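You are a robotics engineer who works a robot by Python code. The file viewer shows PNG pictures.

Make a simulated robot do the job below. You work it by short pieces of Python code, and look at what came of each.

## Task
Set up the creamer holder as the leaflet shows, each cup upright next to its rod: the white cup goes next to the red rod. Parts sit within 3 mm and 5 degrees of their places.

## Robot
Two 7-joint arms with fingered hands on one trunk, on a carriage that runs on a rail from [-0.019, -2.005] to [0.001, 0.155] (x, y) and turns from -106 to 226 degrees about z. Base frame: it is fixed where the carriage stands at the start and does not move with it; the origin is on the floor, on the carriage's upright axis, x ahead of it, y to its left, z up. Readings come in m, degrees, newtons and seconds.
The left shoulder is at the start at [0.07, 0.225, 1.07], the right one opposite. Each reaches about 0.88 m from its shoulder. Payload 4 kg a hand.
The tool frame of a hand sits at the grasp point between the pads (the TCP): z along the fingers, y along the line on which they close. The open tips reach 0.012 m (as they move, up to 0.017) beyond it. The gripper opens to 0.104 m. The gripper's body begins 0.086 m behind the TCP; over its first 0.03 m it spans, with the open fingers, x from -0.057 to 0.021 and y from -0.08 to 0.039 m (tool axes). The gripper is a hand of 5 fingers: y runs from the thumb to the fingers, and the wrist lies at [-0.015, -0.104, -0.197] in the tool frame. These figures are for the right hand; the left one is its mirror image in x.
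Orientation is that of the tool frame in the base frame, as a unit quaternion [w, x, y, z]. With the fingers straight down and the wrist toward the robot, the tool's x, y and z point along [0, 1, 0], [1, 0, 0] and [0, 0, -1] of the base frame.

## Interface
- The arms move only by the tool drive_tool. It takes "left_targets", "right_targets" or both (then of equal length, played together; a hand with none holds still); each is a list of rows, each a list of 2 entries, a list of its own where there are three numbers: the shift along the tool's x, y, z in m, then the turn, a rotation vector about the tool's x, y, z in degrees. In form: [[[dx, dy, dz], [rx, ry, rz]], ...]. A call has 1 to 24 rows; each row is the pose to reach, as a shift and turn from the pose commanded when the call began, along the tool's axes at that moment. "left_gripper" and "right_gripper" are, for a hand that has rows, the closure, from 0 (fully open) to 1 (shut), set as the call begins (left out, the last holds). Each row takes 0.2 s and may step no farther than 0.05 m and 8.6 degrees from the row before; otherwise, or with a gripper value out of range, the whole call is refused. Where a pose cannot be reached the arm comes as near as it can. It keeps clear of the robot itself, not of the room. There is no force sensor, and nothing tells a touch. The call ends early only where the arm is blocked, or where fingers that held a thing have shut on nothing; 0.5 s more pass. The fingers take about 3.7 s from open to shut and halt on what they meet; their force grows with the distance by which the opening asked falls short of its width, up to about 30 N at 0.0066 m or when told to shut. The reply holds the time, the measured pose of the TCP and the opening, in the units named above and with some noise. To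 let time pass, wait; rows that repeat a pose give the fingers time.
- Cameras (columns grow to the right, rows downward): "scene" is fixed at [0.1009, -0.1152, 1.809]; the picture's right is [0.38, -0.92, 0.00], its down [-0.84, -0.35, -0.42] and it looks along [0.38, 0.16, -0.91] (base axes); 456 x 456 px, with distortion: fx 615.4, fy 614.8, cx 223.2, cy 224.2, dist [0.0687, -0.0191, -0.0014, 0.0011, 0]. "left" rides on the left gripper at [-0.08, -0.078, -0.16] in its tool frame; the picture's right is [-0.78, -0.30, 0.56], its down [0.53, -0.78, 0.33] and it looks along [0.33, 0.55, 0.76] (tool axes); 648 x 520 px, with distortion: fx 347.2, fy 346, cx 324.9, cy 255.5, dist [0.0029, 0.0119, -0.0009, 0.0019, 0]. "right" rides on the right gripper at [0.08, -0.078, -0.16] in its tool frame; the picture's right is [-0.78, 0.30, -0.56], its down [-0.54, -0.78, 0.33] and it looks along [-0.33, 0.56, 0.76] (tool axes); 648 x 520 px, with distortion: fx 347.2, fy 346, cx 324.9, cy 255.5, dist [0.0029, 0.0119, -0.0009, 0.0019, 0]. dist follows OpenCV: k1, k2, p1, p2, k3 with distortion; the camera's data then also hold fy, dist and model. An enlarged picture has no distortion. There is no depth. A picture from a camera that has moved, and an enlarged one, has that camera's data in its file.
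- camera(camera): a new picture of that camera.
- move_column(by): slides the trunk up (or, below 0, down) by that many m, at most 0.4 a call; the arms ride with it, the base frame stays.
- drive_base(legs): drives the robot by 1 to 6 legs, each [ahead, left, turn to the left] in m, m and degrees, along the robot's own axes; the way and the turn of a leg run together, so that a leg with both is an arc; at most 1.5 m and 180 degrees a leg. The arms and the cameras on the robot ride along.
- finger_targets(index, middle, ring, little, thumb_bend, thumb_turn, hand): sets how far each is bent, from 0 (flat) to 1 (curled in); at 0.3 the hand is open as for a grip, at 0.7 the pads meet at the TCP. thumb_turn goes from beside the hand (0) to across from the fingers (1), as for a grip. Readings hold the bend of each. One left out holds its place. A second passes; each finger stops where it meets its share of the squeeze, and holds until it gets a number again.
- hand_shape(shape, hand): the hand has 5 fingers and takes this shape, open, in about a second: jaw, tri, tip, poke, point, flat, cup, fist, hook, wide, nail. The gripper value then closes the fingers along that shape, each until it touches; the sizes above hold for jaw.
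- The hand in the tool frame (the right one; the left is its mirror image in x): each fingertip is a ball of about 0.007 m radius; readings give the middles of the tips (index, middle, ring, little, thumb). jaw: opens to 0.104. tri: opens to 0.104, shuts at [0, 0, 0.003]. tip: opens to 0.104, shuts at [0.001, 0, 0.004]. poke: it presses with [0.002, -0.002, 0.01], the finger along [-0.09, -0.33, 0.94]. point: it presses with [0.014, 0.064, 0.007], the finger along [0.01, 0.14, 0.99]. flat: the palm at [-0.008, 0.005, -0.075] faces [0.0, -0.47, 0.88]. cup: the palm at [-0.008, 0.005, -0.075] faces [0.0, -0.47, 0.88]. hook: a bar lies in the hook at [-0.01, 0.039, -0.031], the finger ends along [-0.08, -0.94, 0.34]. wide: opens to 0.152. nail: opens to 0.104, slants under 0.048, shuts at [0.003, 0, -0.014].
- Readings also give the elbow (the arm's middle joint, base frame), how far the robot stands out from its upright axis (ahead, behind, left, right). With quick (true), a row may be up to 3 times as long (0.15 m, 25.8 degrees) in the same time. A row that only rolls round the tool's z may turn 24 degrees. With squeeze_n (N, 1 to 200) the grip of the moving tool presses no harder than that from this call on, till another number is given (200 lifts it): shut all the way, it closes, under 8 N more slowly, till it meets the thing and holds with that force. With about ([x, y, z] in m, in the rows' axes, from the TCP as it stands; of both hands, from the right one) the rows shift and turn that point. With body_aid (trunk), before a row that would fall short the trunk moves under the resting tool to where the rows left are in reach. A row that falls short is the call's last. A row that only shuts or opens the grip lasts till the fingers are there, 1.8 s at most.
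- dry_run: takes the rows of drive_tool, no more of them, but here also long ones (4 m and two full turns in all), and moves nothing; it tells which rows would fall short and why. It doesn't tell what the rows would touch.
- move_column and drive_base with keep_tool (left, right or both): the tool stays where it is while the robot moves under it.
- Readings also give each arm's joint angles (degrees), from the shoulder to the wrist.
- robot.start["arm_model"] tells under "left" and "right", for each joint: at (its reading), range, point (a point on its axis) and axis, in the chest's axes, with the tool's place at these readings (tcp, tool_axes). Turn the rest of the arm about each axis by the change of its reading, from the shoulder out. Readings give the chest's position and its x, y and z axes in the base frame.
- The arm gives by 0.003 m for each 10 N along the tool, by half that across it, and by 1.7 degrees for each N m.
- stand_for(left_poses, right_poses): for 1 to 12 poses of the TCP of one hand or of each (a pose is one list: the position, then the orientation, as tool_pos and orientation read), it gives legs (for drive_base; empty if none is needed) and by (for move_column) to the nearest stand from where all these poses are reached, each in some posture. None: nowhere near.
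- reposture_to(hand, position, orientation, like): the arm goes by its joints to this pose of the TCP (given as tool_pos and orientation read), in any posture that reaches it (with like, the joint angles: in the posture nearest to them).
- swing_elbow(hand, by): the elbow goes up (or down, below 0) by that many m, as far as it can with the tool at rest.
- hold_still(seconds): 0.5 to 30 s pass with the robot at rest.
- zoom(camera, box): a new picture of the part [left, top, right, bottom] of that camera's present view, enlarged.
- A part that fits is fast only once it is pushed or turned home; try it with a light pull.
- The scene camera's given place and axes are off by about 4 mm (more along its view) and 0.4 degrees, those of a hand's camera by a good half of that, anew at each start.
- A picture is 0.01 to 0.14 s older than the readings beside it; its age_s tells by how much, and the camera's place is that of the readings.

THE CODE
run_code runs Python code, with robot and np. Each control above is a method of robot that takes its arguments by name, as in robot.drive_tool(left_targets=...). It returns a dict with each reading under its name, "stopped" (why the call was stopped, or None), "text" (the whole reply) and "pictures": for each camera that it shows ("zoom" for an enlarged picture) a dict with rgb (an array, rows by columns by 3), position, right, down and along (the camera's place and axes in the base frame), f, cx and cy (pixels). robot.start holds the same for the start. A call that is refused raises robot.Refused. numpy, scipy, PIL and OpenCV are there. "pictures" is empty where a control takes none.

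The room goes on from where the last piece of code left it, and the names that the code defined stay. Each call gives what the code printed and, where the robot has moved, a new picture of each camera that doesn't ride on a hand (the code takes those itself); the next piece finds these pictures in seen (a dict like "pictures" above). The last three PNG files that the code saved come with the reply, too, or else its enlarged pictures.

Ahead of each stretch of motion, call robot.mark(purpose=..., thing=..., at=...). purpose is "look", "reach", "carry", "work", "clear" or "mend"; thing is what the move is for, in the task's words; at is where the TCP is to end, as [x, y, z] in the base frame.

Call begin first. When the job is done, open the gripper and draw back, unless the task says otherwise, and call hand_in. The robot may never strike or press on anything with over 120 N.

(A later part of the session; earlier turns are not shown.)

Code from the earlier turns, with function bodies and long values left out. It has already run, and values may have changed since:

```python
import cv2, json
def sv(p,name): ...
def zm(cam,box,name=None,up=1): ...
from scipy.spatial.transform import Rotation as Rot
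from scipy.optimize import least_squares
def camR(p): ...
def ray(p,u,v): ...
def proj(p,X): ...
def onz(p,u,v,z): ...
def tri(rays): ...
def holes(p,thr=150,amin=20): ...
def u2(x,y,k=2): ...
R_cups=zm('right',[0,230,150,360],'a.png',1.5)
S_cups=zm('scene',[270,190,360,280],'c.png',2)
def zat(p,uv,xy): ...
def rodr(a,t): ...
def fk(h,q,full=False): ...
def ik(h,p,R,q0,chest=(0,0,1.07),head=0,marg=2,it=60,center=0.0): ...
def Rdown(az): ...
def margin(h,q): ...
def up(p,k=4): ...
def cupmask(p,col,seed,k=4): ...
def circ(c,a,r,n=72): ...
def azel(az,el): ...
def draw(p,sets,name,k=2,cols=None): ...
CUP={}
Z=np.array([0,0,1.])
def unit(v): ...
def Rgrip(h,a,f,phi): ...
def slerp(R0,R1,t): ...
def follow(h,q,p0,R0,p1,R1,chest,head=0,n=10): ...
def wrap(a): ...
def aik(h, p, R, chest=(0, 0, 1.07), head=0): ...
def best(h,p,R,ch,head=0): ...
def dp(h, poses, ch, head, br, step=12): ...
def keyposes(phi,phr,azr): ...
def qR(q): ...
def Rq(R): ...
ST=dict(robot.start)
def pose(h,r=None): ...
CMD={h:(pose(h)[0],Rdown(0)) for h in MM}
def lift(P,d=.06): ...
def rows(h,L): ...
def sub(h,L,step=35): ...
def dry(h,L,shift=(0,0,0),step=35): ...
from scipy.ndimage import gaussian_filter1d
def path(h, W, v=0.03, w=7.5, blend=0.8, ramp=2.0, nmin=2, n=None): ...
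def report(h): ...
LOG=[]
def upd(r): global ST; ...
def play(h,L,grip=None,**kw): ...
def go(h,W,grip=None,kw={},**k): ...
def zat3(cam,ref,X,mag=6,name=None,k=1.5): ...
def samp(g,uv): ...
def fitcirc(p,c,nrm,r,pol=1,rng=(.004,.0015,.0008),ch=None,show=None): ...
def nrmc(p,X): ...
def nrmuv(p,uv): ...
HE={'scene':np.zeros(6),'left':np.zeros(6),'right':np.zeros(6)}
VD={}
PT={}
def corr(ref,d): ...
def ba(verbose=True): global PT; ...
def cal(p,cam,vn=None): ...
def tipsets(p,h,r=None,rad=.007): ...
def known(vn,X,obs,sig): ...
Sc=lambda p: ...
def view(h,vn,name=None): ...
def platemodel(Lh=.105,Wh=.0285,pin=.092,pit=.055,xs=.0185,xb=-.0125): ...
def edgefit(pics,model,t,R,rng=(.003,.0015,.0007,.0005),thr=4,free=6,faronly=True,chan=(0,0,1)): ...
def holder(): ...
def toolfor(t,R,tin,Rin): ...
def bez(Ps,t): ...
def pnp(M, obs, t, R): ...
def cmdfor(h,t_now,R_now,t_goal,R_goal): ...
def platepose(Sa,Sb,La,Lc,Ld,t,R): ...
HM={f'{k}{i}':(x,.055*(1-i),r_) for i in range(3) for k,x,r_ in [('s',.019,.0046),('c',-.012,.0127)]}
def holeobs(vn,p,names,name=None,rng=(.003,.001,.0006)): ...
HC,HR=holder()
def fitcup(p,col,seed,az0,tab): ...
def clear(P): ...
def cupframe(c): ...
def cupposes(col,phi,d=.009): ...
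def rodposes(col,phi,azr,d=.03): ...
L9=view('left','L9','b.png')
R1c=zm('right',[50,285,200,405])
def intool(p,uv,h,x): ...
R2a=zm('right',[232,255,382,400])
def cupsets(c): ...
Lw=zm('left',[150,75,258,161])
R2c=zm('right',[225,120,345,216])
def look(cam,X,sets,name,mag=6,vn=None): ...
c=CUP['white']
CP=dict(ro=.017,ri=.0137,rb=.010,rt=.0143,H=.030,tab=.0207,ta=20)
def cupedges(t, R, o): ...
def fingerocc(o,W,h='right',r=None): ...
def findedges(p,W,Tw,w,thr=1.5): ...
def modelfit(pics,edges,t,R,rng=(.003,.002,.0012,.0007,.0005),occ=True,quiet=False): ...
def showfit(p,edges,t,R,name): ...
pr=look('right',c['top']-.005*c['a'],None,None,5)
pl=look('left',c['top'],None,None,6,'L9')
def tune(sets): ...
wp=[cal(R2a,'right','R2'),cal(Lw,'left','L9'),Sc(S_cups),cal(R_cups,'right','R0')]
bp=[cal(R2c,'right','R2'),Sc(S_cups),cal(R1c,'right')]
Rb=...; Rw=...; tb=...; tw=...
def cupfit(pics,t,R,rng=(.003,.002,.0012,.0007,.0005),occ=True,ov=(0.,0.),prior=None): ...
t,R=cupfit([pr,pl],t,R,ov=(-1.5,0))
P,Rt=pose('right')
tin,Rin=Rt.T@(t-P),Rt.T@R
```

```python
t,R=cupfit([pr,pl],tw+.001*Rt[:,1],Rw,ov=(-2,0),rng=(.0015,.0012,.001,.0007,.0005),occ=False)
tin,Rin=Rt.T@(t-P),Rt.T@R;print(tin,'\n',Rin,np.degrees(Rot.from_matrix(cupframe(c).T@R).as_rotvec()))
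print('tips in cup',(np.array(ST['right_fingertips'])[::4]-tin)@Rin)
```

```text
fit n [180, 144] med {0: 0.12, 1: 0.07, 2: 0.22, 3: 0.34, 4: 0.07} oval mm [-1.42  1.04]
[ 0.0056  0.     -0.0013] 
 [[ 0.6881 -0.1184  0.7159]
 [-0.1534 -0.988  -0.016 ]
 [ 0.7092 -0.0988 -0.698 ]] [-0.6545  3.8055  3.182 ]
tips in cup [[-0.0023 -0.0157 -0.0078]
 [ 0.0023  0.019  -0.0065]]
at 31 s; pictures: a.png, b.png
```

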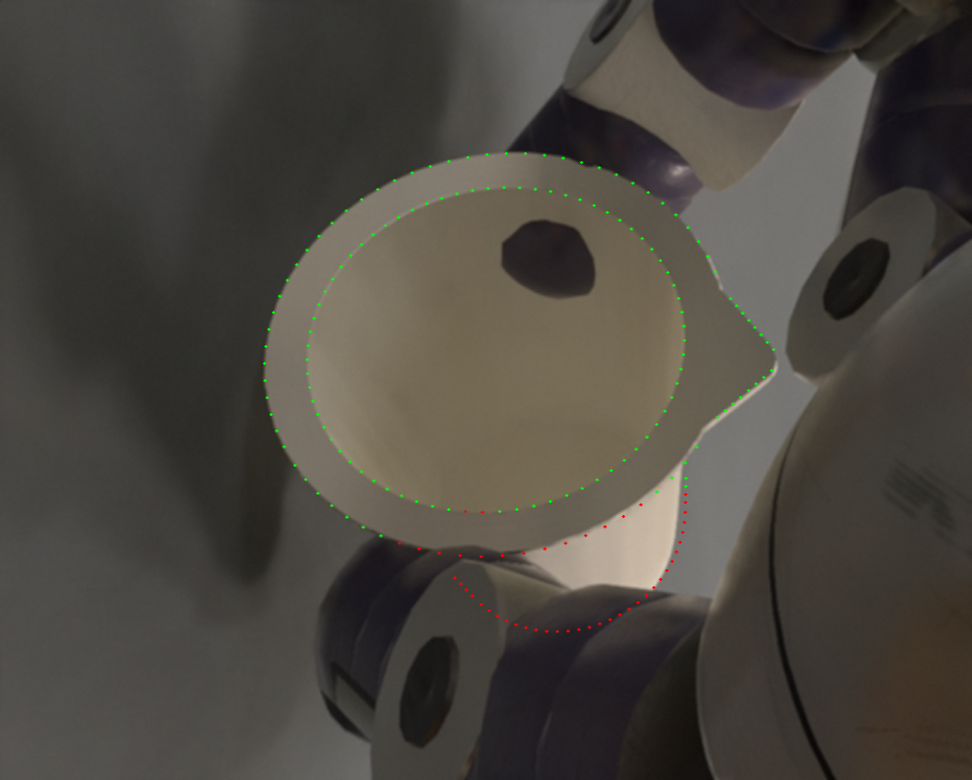

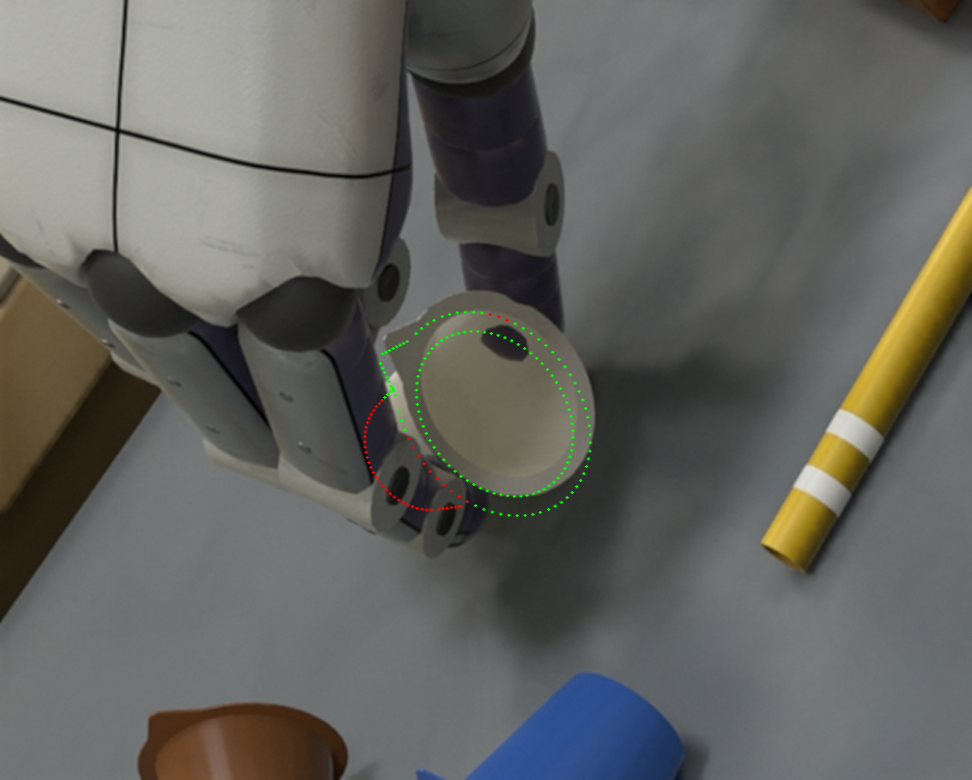

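```python
X,e=tri([ray(pr,*u2(497,350,1.5)),ray(pl,*u2(499,393,1.5))]);print(Rt.T@(X-P),e)
t,R=cupfit([pr,pl],X,Rw,ov=(-2,0),rng=(.001,.001,.001,.0007,.0005),occ=False)
tin,Rin=Rt.T@(t-P),Rt.T@R;print(tin,'\n',Rin,np.degrees(Rot.from_matrix(cupframe(c).T@R).as_rotvec()))
print('tips in cup',(np.array(ST['right_fingertips'])[::4]-tin)@Rin)
```

```text
[ 0.0067 -0.002  -0.0048] [9.371418600827956e-05, 9.371418600822994e-05]
fit n [178, 176] med {0: 0.1, 1: 0.09, 2: 0.23, 3: 0.11, 4: 0.1} oval mm [-1.38 -0.2 ]
[ 0.0073 -0.0018 -0.0053] 
 [[ 0.7186 -0.0926  0.6892]
 [-0.163  -0.9859  0.0375]
 [ 0.676  -0.1393 -0.7236]] [2.1254 1.3074 3.6878]
tips in cup [[-0.0016 -0.0182 -0.0109]
 [ 0.0034  0.0165 -0.0114]]
at 31 s; pictures: a.png, b.png
```

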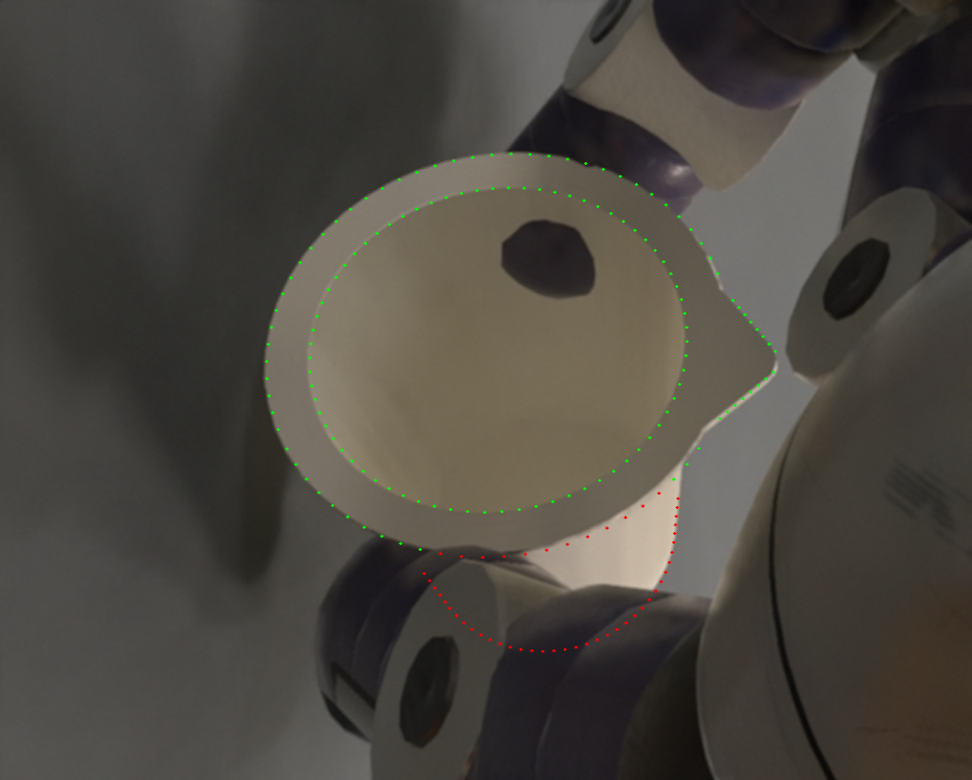

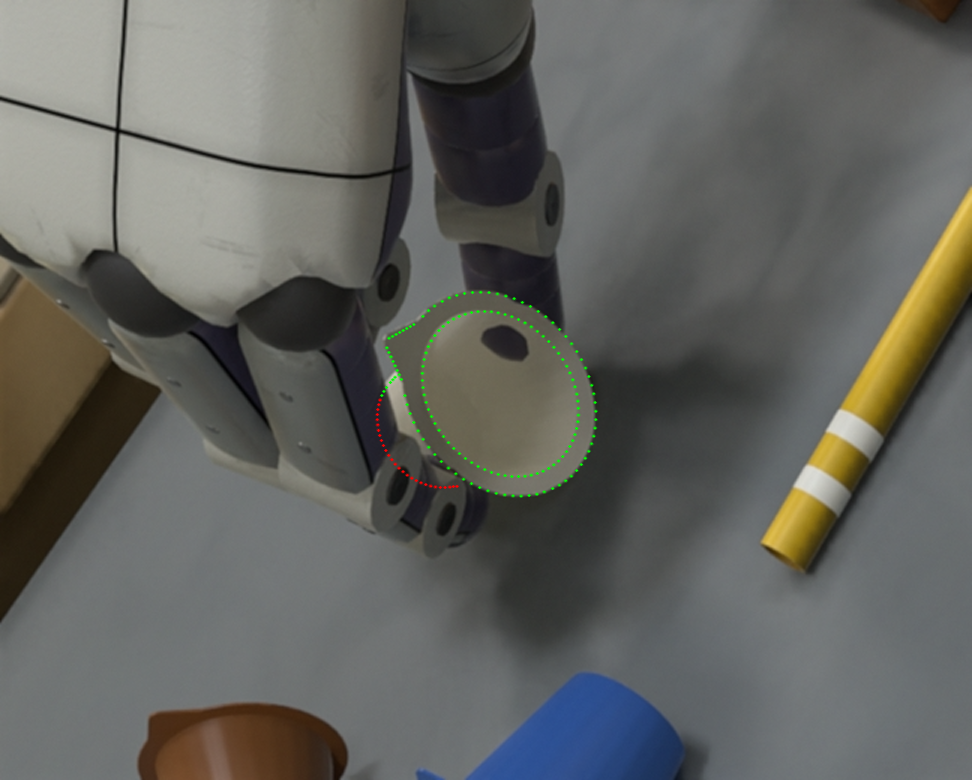

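```python
B=toolfor(PT['c2']+[0,0,.018],HR,tin,Rin)
robot.mark(purpose='carry',thing='white cup',at=B[0].tolist())
A0=CMD['right']
print(dry('right',[lift(A0,.05),lift(B,.06),B]))
go('right',[lift(A0,.01)+(.01,),lift(A0,.045)],blend=.5,kw=dict(squeeze_n=2.5))
def inhand(tin,Rin,cams=('right','left'),**k):
    P,Rt=pose('right');t,R=P+Rt@tin,Rt@Rin
    pics=[look(cm,t-.01*R[:,2],None,None,5 if cm=='right' else 6,'L9' if cm=='left' else None) for cm in cams]
    globals()['PICS']=pics
    t,R=cupfit(pics,t,R,**{**dict(ov=(-.7,0),rng=(.0015,.0012,.001,.001,.0007,.0005),occ=False),**k})
    ti,Ri=Rt.T@(t-P),Rt.T@R;print('in hand',ti,'change deg',np.degrees(Rot.from_matrix(Rin.T@Ri).as_rotvec()),'tips in cup',(np.array(ST['right_fingertips'])[::4]-ti)@Ri)
    return t,R,ti,Ri
t,R,tin,Rin=inhand(tin,Rin)
```

```text
[6 rows] every row is in reach
right t 32.0 stopped: None | pos [ 0.5154 -0.1371  0.8823] err mm [-1.7  1.2 -1.1] deg [0.02 0.27 0.03] gap 0.0211 
  q [76.1, 61.9, -78.5, 131.1, -143.1, 84.0, -149.0] elbow [0.2449, -0.3845, 1.0357] chest [0.0015, 0.1322, 1.0753] 
  bend [0.62, 0.97, 0.99, 1.0, 0.61, 1.0] tips [[0.0002, 0.0169, 0.0038], [-0.008, -0.0037, -0.0534], [-0.0256, -0.0057, -0.0602], [-0.0361, -0.0065, -0.0653], [0.0002, -0.0201, 0.0026]]
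fit n [181, 119] med {0: 0.12, 1: 0.09, 2: 0.21, 3: 0.23, 4: 0.1} oval mm [ 0.96 -1.16]
in hand [ 0.0076 -0.0019 -0.0053] change deg [ 6.9142 -3.9494  1.1072] tips in cup [[-0.0033 -0.0202 -0.0084]
 [ 0.0024  0.016  -0.0137]]
at 32 s; pictures: scene, a.png, b.png
```

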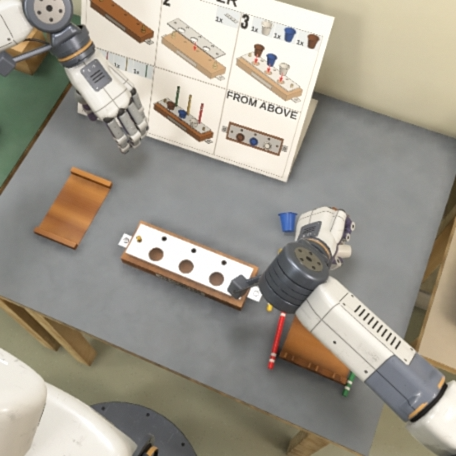

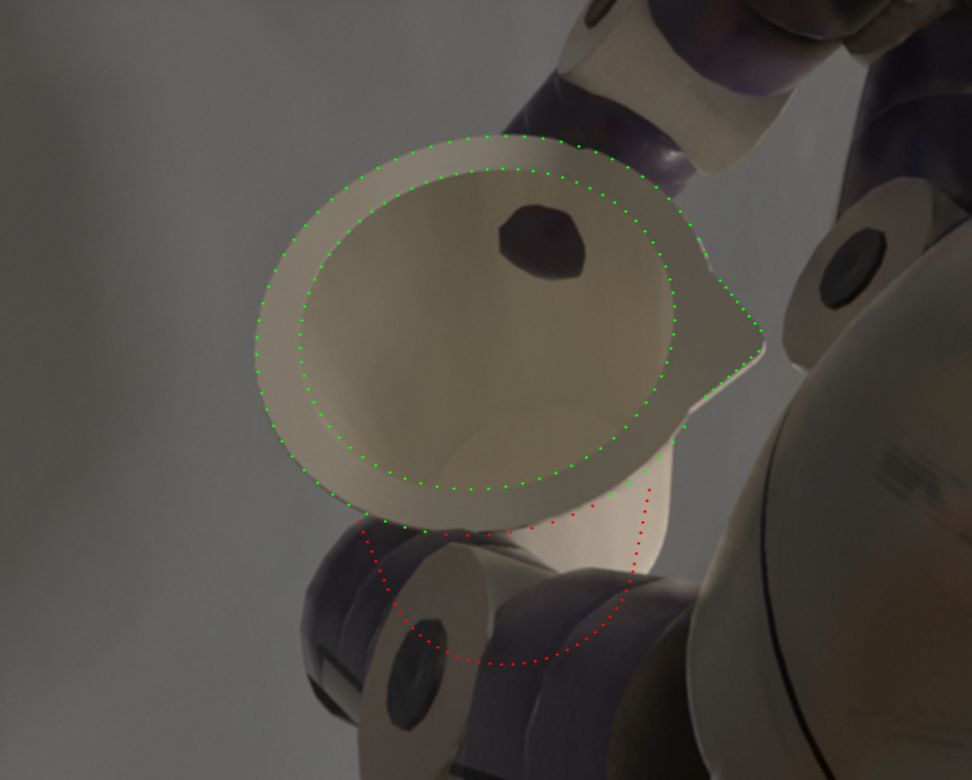

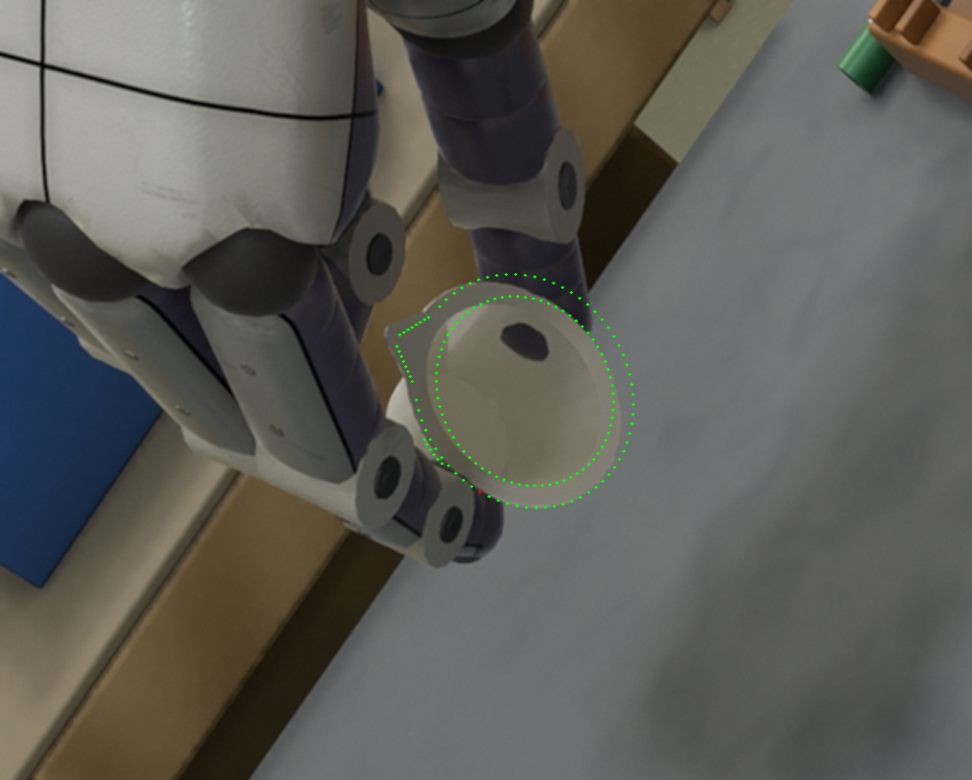

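```python
def prealign(p,W,Tw,rad=.005):
    g=cv2.GaussianBlur(p['rgb'].astype(np.float32),(0,0),1.3);gx=cv2.Sobel(g,-1,1,0);gy=cv2.Sobel(g,-1,0,1)
    uv=proj(p,W);tg=proj(p,W+1e-4*Tw)-uv;tg/=np.linalg.norm(tg,axis=1)[:,None]+1e-9;d=((W.mean(0)-p['position'])@camR(p))[2];m=int(rad/d*p['f'])
    sx,sy=np.meshgrid(np.arange(-m,m+1),np.arange(-m,m+1));S=np.zeros(sx.shape)
    for (u,v),(a,b) in zip(np.round(uv).astype(int),tg):
        U=np.clip(u+sx,0,g.shape[1]-1);V=np.clip(v+sy,0,g.shape[0]-1);S+=np.sqrt(np.minimum(np.linalg.norm(-b*gx[V,U]+a*gy[V,U],axis=2),60))
    i=np.unravel_index(S.argmax(),S.shape);return -camR(p)[:,:2]@np.array([sx[i],sy[i]])*d/p['f']
def genfit(pics,edges,t,R,sig,rng=(.001,.001,.0007,.0005,.0005),ov=None,rad=.005,occ=True,show=True):
    yw=pose('right')[1][:,1];useov=ov is not None;ov=np.array(ov if useov else (0,0),float)
    def deform(P,R,ov):
        if not useov:return P
        y=unit((R.T@yw)*[1,1,0]);x=np.cross(y,Z);w=np.clip(1+P[:,2]/.03,0,1)[:,None];return P+w*(np.outer(P@y,y)*ov[0]+np.outer(P@x,x)*ov[1])/34
    off=[]
    for p in pics:
        P,T,K=edges(t,R,p['position']);off.append(prealign(p,t+deform(P,R,ov)@R.T,T@R.T,rad) if rad else np.zeros(3))
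    off=np.array(off);mv=lambda p,o:{**p,'position':p['position']+o}
    for it,w in enumerate(rng):
        O=[]
        for i,p in enumerate(pics):
            q=mv(p,off[i]);P,T,K=edges(t,R,q['position']);W=t+deform(P,R,ov)@R.T;E,n,ok=findedges(q,W,T@R.T,w,1.0)
            if occ:
                hs=samp(q['rgb'][...,2].astype(float)-q['rgb'][...,1],proj(q,W));ok&=~np.isnan(hs)
            O.append((P[ok],E[ok]-off[i],n[ok],K[ok],np.full(ok.sum(),i)))
        A_,E,n,K,I=[np.concatenate(x) for x in zip(*O)];sg=np.array(sig)[:,None]*(3 if it<1 else 1)
        f=lambda x:np.r_[((t+x[:3]*1e-3+deform(A_,R,ov+x[6:8])@(Rot.from_rotvec(x[3:6]*.02).as_matrix()@R).T-E-x[8:].reshape(-1,3)[I]*1e-3)*n).sum(1)*1e3]
        pri=lambda x:np.r_[x[:6]*.02,(ov+x[6:8])*[.3,.6],(x[8:].reshape(-1,3)/sg*.15).ravel()]
        x=np.r_[np.zeros(8),off.ravel()*1e3]
        for k in range(4):
            wt=1/np.sqrt(1+(f(x)/(w*400))**2);x=least_squares(lambda y:np.r_[f(y)*wt,pri(y)],x).x
        res=f(x);t=t+x[:3]*1e-3;R=Rot.from_rotvec(x[3:6]*.02).as_matrix()@R;ov=ov+x[6:8];off=x[8:].reshape(-1,3)*1e-3
    print('fit n',[len(o[0]) for o in O],'med',{int(k):round(float(np.median(np.abs(res[K==k]))),2) for k in set(K)},'oval',ov.round(2),'cam off',(off*1e3).round(1).tolist())
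    if show:
        for i,(p,nm) in enumerate(zip(pics,'abc')):
            q=mv(p,off[i]);draw(q,[t+deform(edges(t,R,q['position'])[0],R,ov)@R.T],nm+'.png',2 if p['rgb'].shape[1]==456 else 1.5,cols=[2])
    return t,R,off
L9cal=cal(L9,'left','L9')
def lookc(cm,X,mag=6):
    p=look(cm,X,None,None,mag,'L9' if cm=='left' else None);return p
def inhand(tin,Rin,cams=('right','left'),**k):
    P,Rt=pose('right');t,R=P+Rt@tin,Rt@Rin
    pics=[lookc(cm,t-.012*R[:,2],5 if cm=='right' else 6) for cm in cams];globals()['PICS']=pics
    t,R,off=genfit(pics,cupedges,t,R,[.7 if cm=='right' else .15 for cm in cams],**{**dict(ov=(-1,0)),**k})
    ti,Ri=Rt.T@(t-P-(off[0] if cams[0]=='right' else 0)),Rt.T@R;print('in hand',ti,'change deg',np.degrees(Rot.from_matrix(Rin.T@Ri).as_rotvec()),'tips in cup',((np.array(ST['right_fingertips'])[::4]-ti)@Ri).tolist().__repr__()[:0],((np.array(ST['right_fingertips'])[::4]-ti)@Ri*1e3).round(1).tolist())
    return t,R,ti,Ri
tin=np.array([.0073,-.0018,-.0053]);Rin=Rot.from_matrix([[0.7186,-0.0926,0.6892],[-0.163,-0.9859,0.0375],[0.676,-0.1393,-0.7236]]).as_matrix()
t,R,tin2,Rin2=inhand(tin,Rin)
hov=lift(B,.024)
go('right',[(np.array([.46,-.06,.915]),slerp(A0[1],B[1],.5)),(hov[0]+[0,-.003,.012],slerp(A0[1],B[1],.93)),hov+(.012,)],w=8.2)
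t,R,tin,Rin=inhand(tin,Rin)
print('rim rel hole',HR.T@(t-PT['c2'])*1e3,'bottom',HR.T@(t-.03*R[:,2]-PT['c2'])*1e3,np.degrees(Rot.from_matrix(R@HR.T).as_rotvec()))
R3=view('right','R3','c.png')
```

```text
fit n [182, 180] med {0: 0.07, 1: 0.05, 2: 0.12, 3: 0.07, 4: 0.09} oval [-0.87  0.36] cam off [[-1.4, -0.4, 2.1], [0.1, 0.0, -0.1]]
in hand [ 0.006  -0.0003 -0.0015] change deg [ 0.1317  1.7444 -0.9835] tips in cup  [[-2.9, -17.2, -7.3], [1.7, 19.5, -7.7]]
right t 36.8 stopped: None | pos [0.4021 0.0244 0.887 ] err mm [ 0.4 -0.1 -0.4] deg [-0.15  0.3   0.21] gap 0.0194 
  q [117.0, -1.4, -120.7, 127.1, -86.3, 106.1, 53.4] elbow [0.3772, -0.0666, 1.2167] chest [0.0015, 0.1322, 1.0754] 
  bend [0.62, 0.97, 0.99, 1.0, 0.62, 1.0] tips [[0.0002, 0.0169, 0.0038], [-0.008, -0.0037, -0.0534], [-0.0256, -0.0057, -0.0602], [-0.0361, -0.0065, -0.0653], [0.0009, -0.0207, 0.0029]]
fit n [182, 198] med {0: 0.05, 1: 0.06, 2: 0.07, 3: 0.1, 4: 0.12} oval [-0.99  0.08] cam off [[-1.4, -0.9, -0.1], [0.1, 0.0, 0.0]]
in hand [ 0.0069 -0.0008 -0.0028] change deg [ 0.3629  2.4483 -2.1305] tips in cup  [[-2.2, -17.9, -8.8], [2.5, 19.4, -9.1]]
rim rel hole [ 0.2985 -2.1701 39.4791] bottom [-1.1352 -2.0437  9.5136] [ 0.2333  2.74   -1.9212]
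at 37 s; pictures: scene, a.png, b.png, c.png
```

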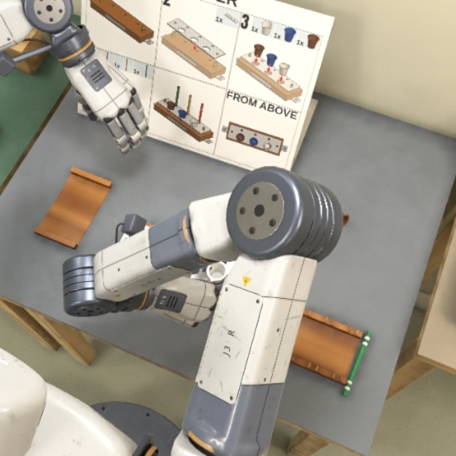

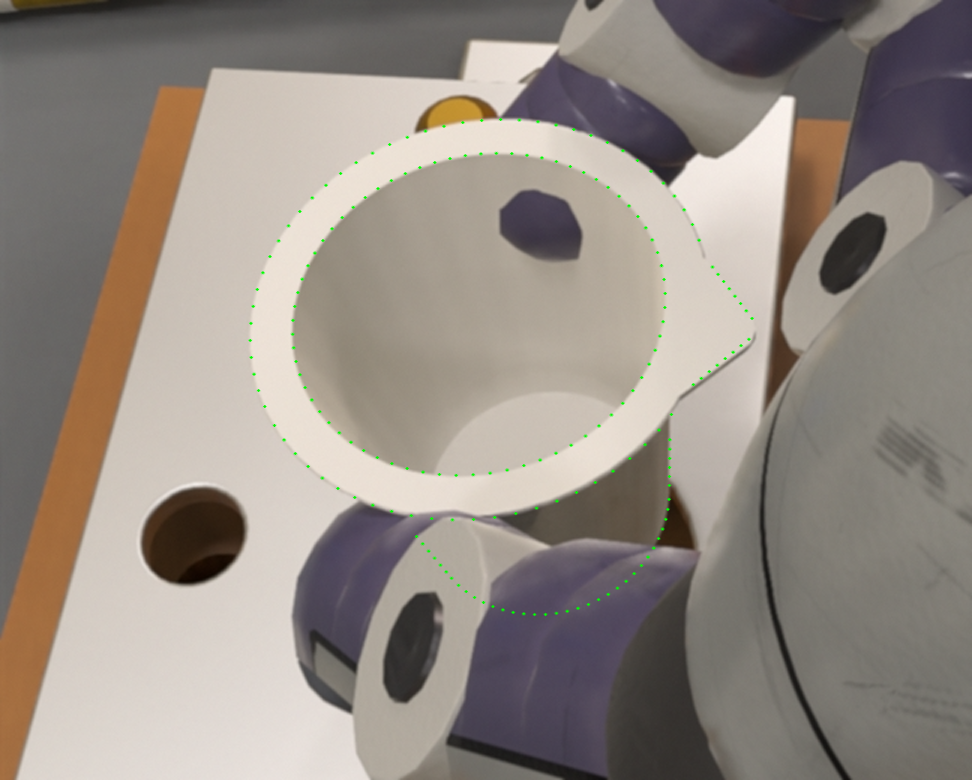

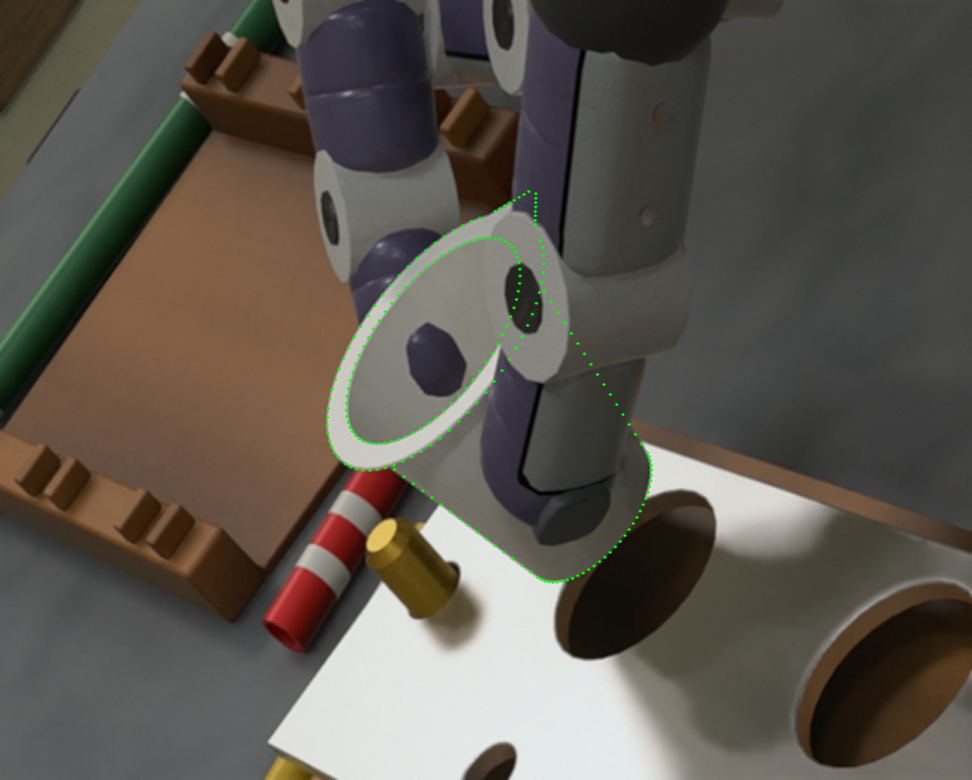

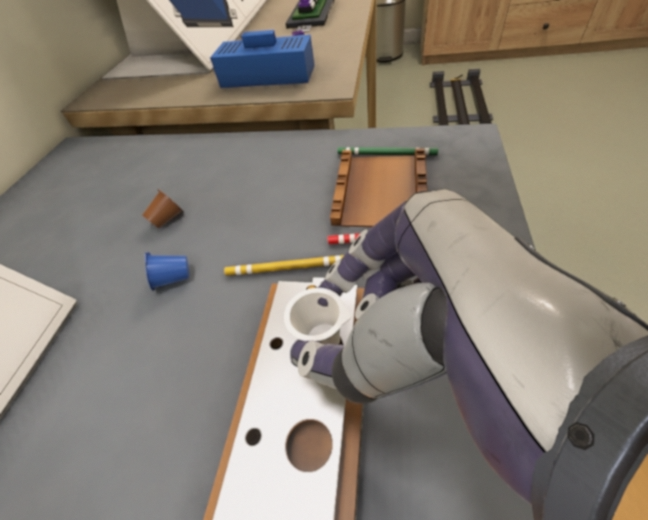

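```python
R3a=zm('right',[235,385,365,489]);R3b=zm('right',[250,270,358,356],'d.png',1.5)
holeobs('R3',R3a,['s1','c1']);holeobs('R3',R3b,['s2'])
ba(False);print(HE,VD['R3'],VD['L9'])
def locate(cam,names,vn=None):
    ref=robot.camera(camera=cam)['pictures'][cam];ob=[]
    for n in names:
        p=cal(zat3(cam,ref,PT[n],6),cam,vn);c,rr,e,k=fitcirc(p,PT[n],Z,HM[n][2],ch=[-.2,0,1],rng=(.003,.001,.0006))
        good=e<.15 and k>55 and abs(rr-HM[n][2])<.0003;print('  ',cam,n,((c-PT[n])*1e3).round(2),round(rr*1e3,2),round(e,2),k,good)
        if good:ob.append((n,nrmc(p,c)))
    def f(x):
        o,R=corr(ref,HE[cam]+VD.get(vn,0)+x);r=[x/([.6]*3+[.06]*3)]
        for n,u in ob: c=(PT[n]-o)@R;r.append((c[:2]/c[2]-u)*c[2]*1e3/.1)
        return np.concatenate(r)
    x=least_squares(f,np.zeros(6)).x;VD['now'+cam]=VD.get(vn,0)+x;print('  locate',cam,x.round(2))
def lookc(cm,X,mag=6): return look(cm,X,None,None,mag,'now'+cm)
def inhand(tin,Rin,cams=('right','left'),sr=.7,**k):
    P,Rt=pose('right');t,R=P+Rt@tin,Rt@Rin
    pics=[lookc(cm,t-.012*R[:,2],5 if cm=='right' else 6) for cm in cams];globals()['PICS']=pics
    t,R,off=genfit(pics,cupedges,t,R,[sr if cm=='right' else .1 for cm in cams],**{**dict(ov=(-1,0)),**k})
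    ti,Ri=Rt.T@(t-P),Rt.T@R;print('in hand',ti,'change deg',np.degrees(Rot.from_matrix(Rin.T@Ri).as_rotvec()),'tips in cup',((np.array(ST['right_fingertips'])[::4]-ti)@Ri*1e3).round(1).tolist())
    return t,R,ti,Ri
def rel(t,R,n): print('rim rel hole',(HR.T@(t-PT[n])*1e3).round(2),'bottom',(HR.T@(t-.03*R[:,2]-PT[n])*1e3).round(2),'deg',np.degrees(Rot.from_matrix(R@HR.T).as_rotvec()).round(1))
locate('right',['s1','c1','s2']);locate('left',['s0','c0','s1','c1'],'L9')
t,R,tin,Rin=inhand(tin,Rin,('right','left','scene'),sr=.1);rel(t,R,'c2')
```

```text
R3 s1 [19.55 -0.2  11.63] 4.67 0.031 72
R3 c1 [-11.37  -0.38  11.53] 12.77 0.026 72
R3 s2 [ 19.91 -55.    11.63] 4.57 0.028 72
{'scene': array([-0.268 , -0.145 , -3.562 , -0.1849, -0.1874, -0.0513]), 'left': array([ 0.8889,  1.1307, -2.4963,  0.098 , -0.1245,  0.0526]), 'right': array([-0.2995, -0.3211, -2.5315,  0.0483, -0.1179,  0.1896])} [ 0.2801 -0.0554 -0.0311  0.0065  0.0289 -0.0009] [-0.2405 -0.2842 -0.0432  0.0231 -0.007  -0.0199]
   right s1 [0.36 0.1  0.  ] 4.69 0.03 72 True
   right c1 [0.33 0.05 0.  ] 12.79 0.03 72 True
   right s2 [0.48 0.19 0.  ] 4.58 0.03 72 True
  locate right [ 0.33 -0.1  -0.14  0.    0.03  0.02]
   left s0 [-0.05 -0.08  0.  ] 4.59 0.07 72 True
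   left c0 [ 0.03 -0.05  0.  ] 12.59 0.07 72 True
   left s1 [ 0.02 -0.19  0.  ] 4.62 0.08 72 True
   left c1 [-0.01 -0.11  0.  ] 12.6 0.07 72 True
  locate left [-0.    0.    0.05 -0.    0.01 -0.  ]
fit n [182, 195, 176] med {0: 0.06, 1: 0.07, 2: 0.1, 3: 0.09, 4: 0.08} oval [-0.98  0.13] cam off [[0.0, 0.0, 0.0], [0.1, 0.0, 0.0], [-0.1, -0.1, -0.1]]
in hand [ 0.0065 -0.0005 -0.0036] change deg [ 0.0481  0.0207 -0.7242] tips in cup [[-1.1, -17.7, -9.0], [3.1, 19.6, -9.3]]
rim rel hole [ 0.49 -1.4  39.81] bottom [-0.95 -1.25  9.84] deg [ 0.3  2.8 -2.6]
at 37 s; pictures: a.png, b.png, c.png
```

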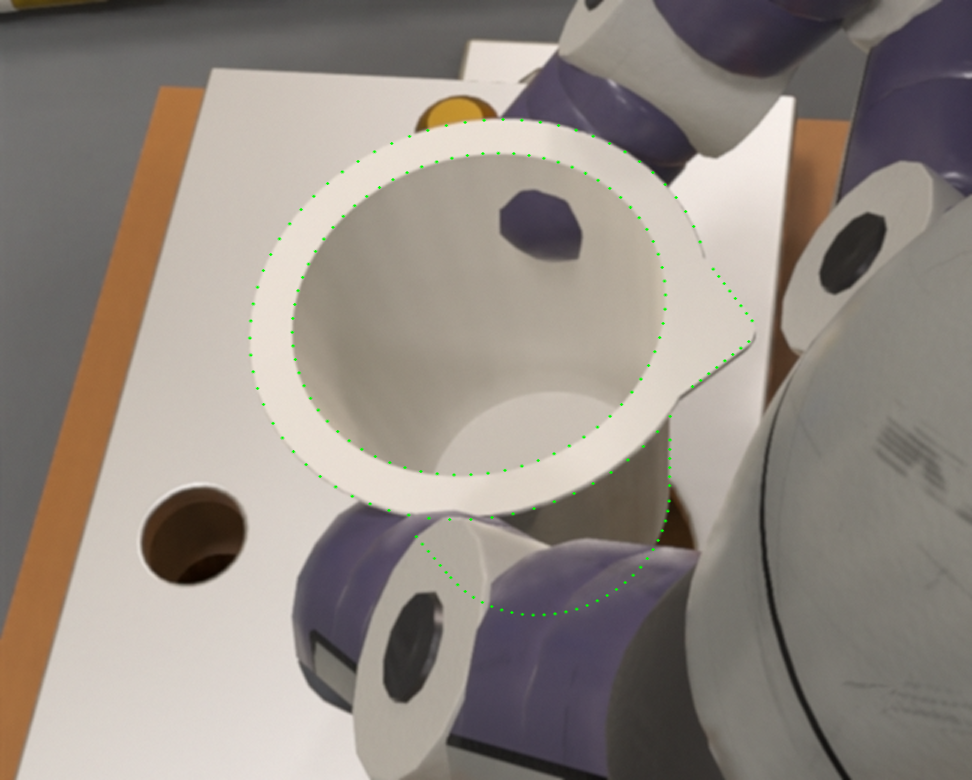

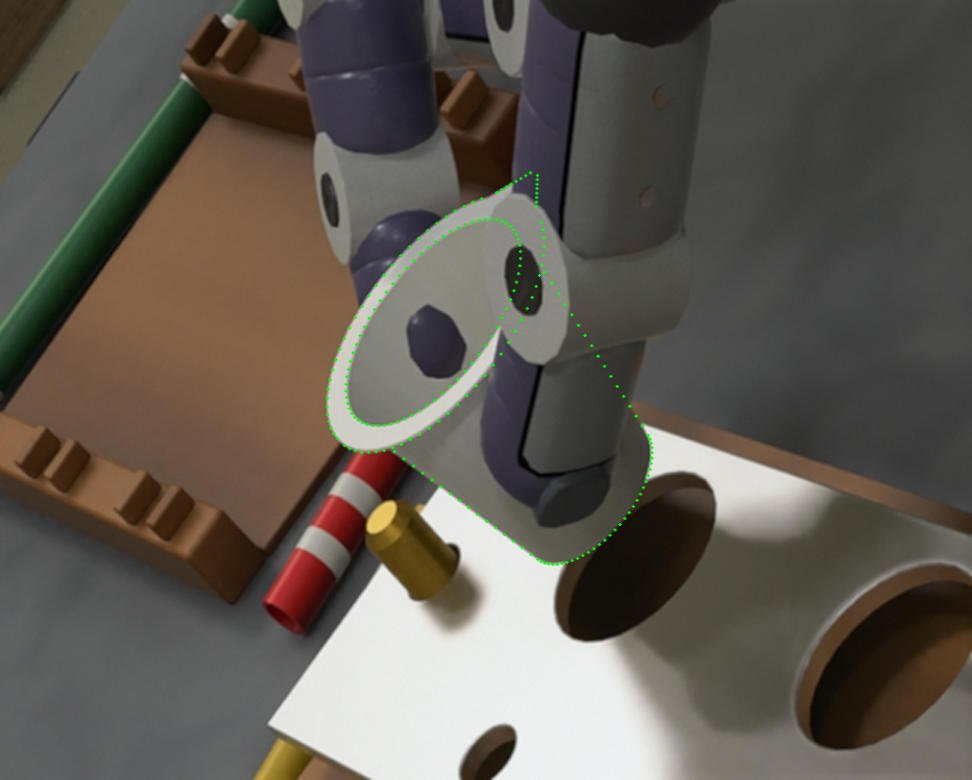

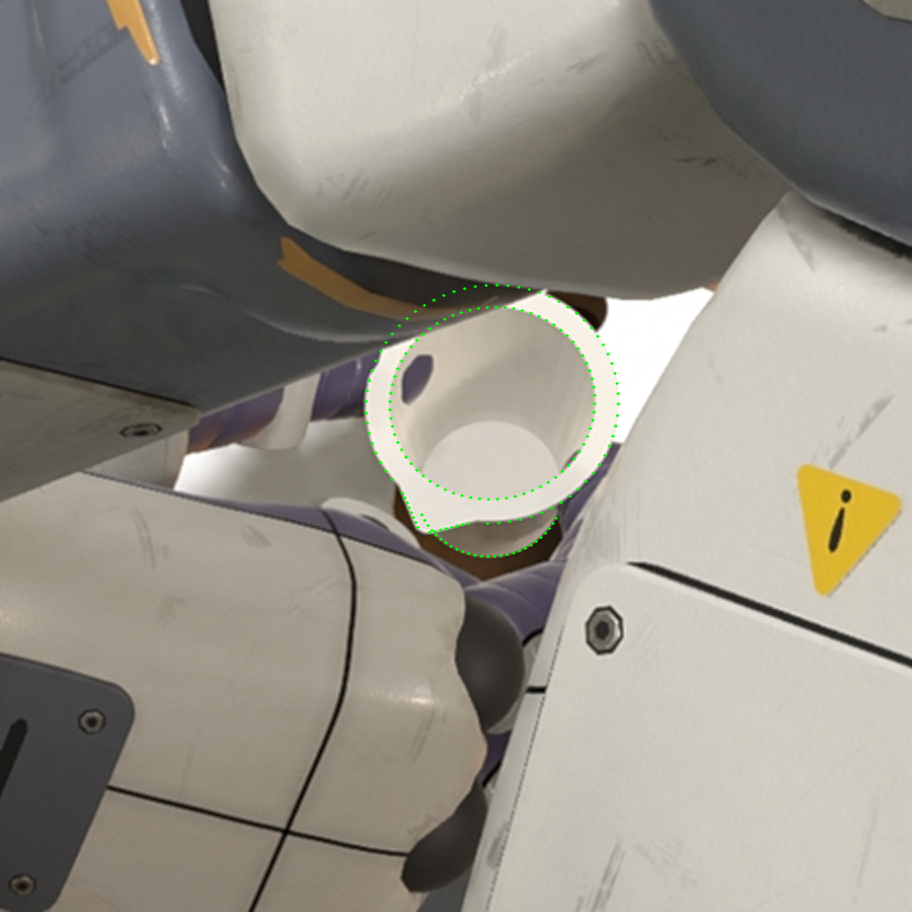

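```python
P,Rt=pose('right');X=P+Rt@[0,.02,-.015]
fr=look('right',X,lambda p:tipsets(p,'right'),'a.png',4.5,'nowright');fl=look('left',P+Rt@[0,0,-.015],lambda p:tipsets(p,'right'),'b.png',6,'nowleft');STf=dict(ST)
```

```text
at 37 s; pictures: a.png, b.png
```

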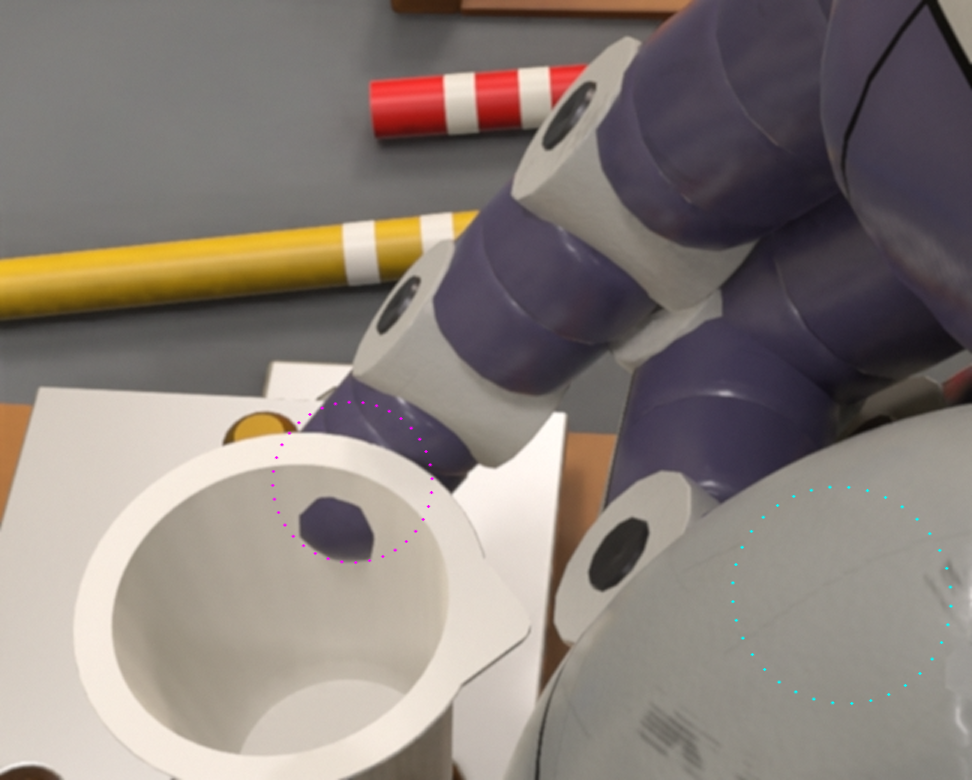

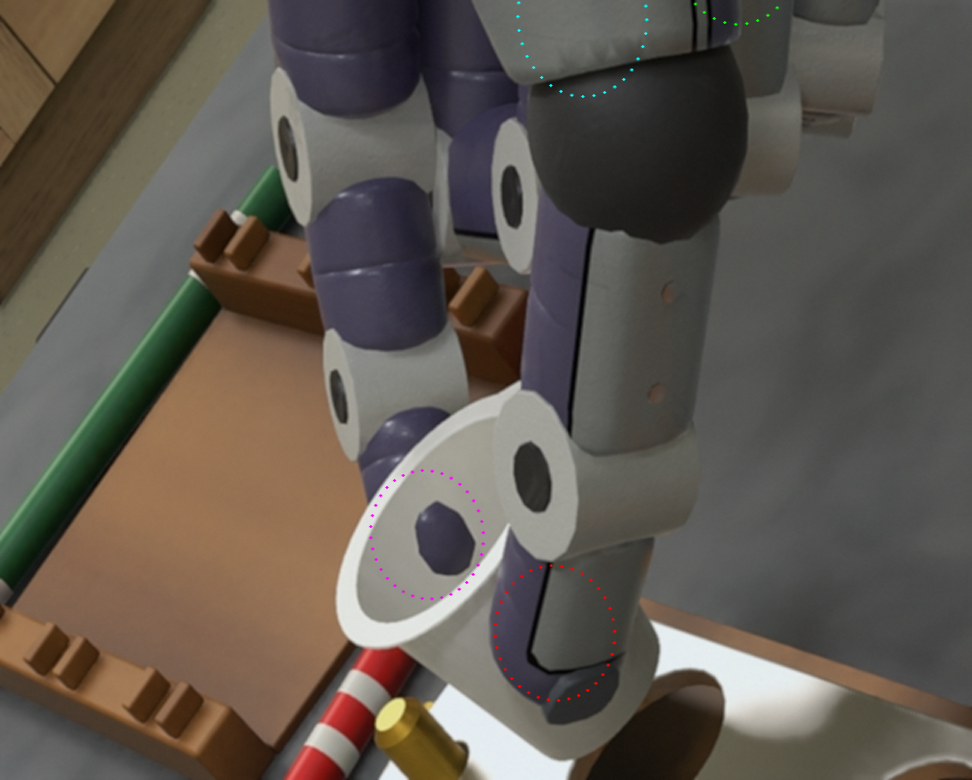

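```python
for n,pa,a,b in [('idx DIP',fr,(398,305),(338,395)),('idx PIP',fr,(570,116),(288,149)),('mid DIP',fr,(619,554),(512,196)),('th IP',PICS[0],(412,646),(532,477))]:
    X,e=tri([ray(pa,*u2(*a,1.5)),ray(fl,*u2(*b,1.5))]);print(n,Rt.T@(X-P)*1e3,np.round(e,5))
g=lambda z:cmdfor('right',t,R,PT['c2']+[0,0,z],HR)
play('right',[g(z) for z in (.036,.032,.028,.024,.021,.019,.0184)])
locate('right',['s1','c1','s2']);locate('left',['s0','c0','s1'],'L9')
t,R,tin,Rin=inhand(tin,Rin,('right','left','scene'),sr=.1);rel(t,R,'c2')
```

```text
idx DIP [ 8.1802 25.9692 -9.6508] [0. 0.]
idx PIP [ 11.1963  33.3527 -33.6104] [0. 0.]
mid DIP [ -2.2235   0.5493 -35.9916] [0.0001 0.0001]
th IP [  8.8269 -29.2213 -16.6144] [0.0001 0.0001]
right t 38.5 stopped: None | pos [0.4025 0.0257 0.8664] err mm [ 0.9 -0.   0.6] deg [ 0.04  0.1  -0.07] gap 0.0194 
  q [110.3, -1.5, -121.4, 127.9, -93.1, 110.7, 57.6] elbow [0.392, -0.0672, 1.1805] chest [0.0018, 0.1322, 1.0742] 
  bend [0.62, 0.97, 0.99, 1.0, 0.62, 1.0] tips [[0.0002, 0.0169, 0.0038], [-0.008, -0.0037, -0.0534], [-0.0256, -0.0057, -0.0602], [-0.0361, -0.0065, -0.0653], [0.0014, -0.0198, 0.003]]
   right s1 [-1.43 -1.37  0.  ] 4.64 0.06 72 True
   right c1 [-1.47 -1.42  0.  ] 12.77 0.04 72 True
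   right s2 [-1.34 -1.26  0.  ] 4.55 0.02 72 True
  locate right [-1.42  0.81 -0.7  -0.03 -0.03  0.04]
   left s0 [-0.06  0.    0.  ] 4.59 0.06 72 True
   left c0 [ 0.02 -0.03  0.  ] 12.61 0.06 72 True
   left s1 [ 0.02 -0.13  0.  ] 4.62 0.08 72 True
  locate left [-0.04 -0.    0.05  0.    0.01  0.01]
fit n [180, 174, 157] med {0: 0.08, 1: 0.05, 2: 0.22, 3: 0.12, 4: 0.11} oval [-0.98  0.1 ] cam off [[0.0, 0.0, -0.0], [0.0, -0.0, 0.0], [-0.0, 0.0, -0.0]]
in hand [ 0.0063 -0.0005 -0.004 ] change deg [ 0.9696 -0.6731 -1.3671] tips in cup [[-0.3, -18.0, -8.8], [3.3, 18.6, -9.5]]
rim rel hole [ 0.06  0.06 19.46] bottom [  0.52   0.68 -10.53] deg [ 1.2 -0.9 -1.6]
at 38 s; pictures: scene, a.png, b.png, c.png
```

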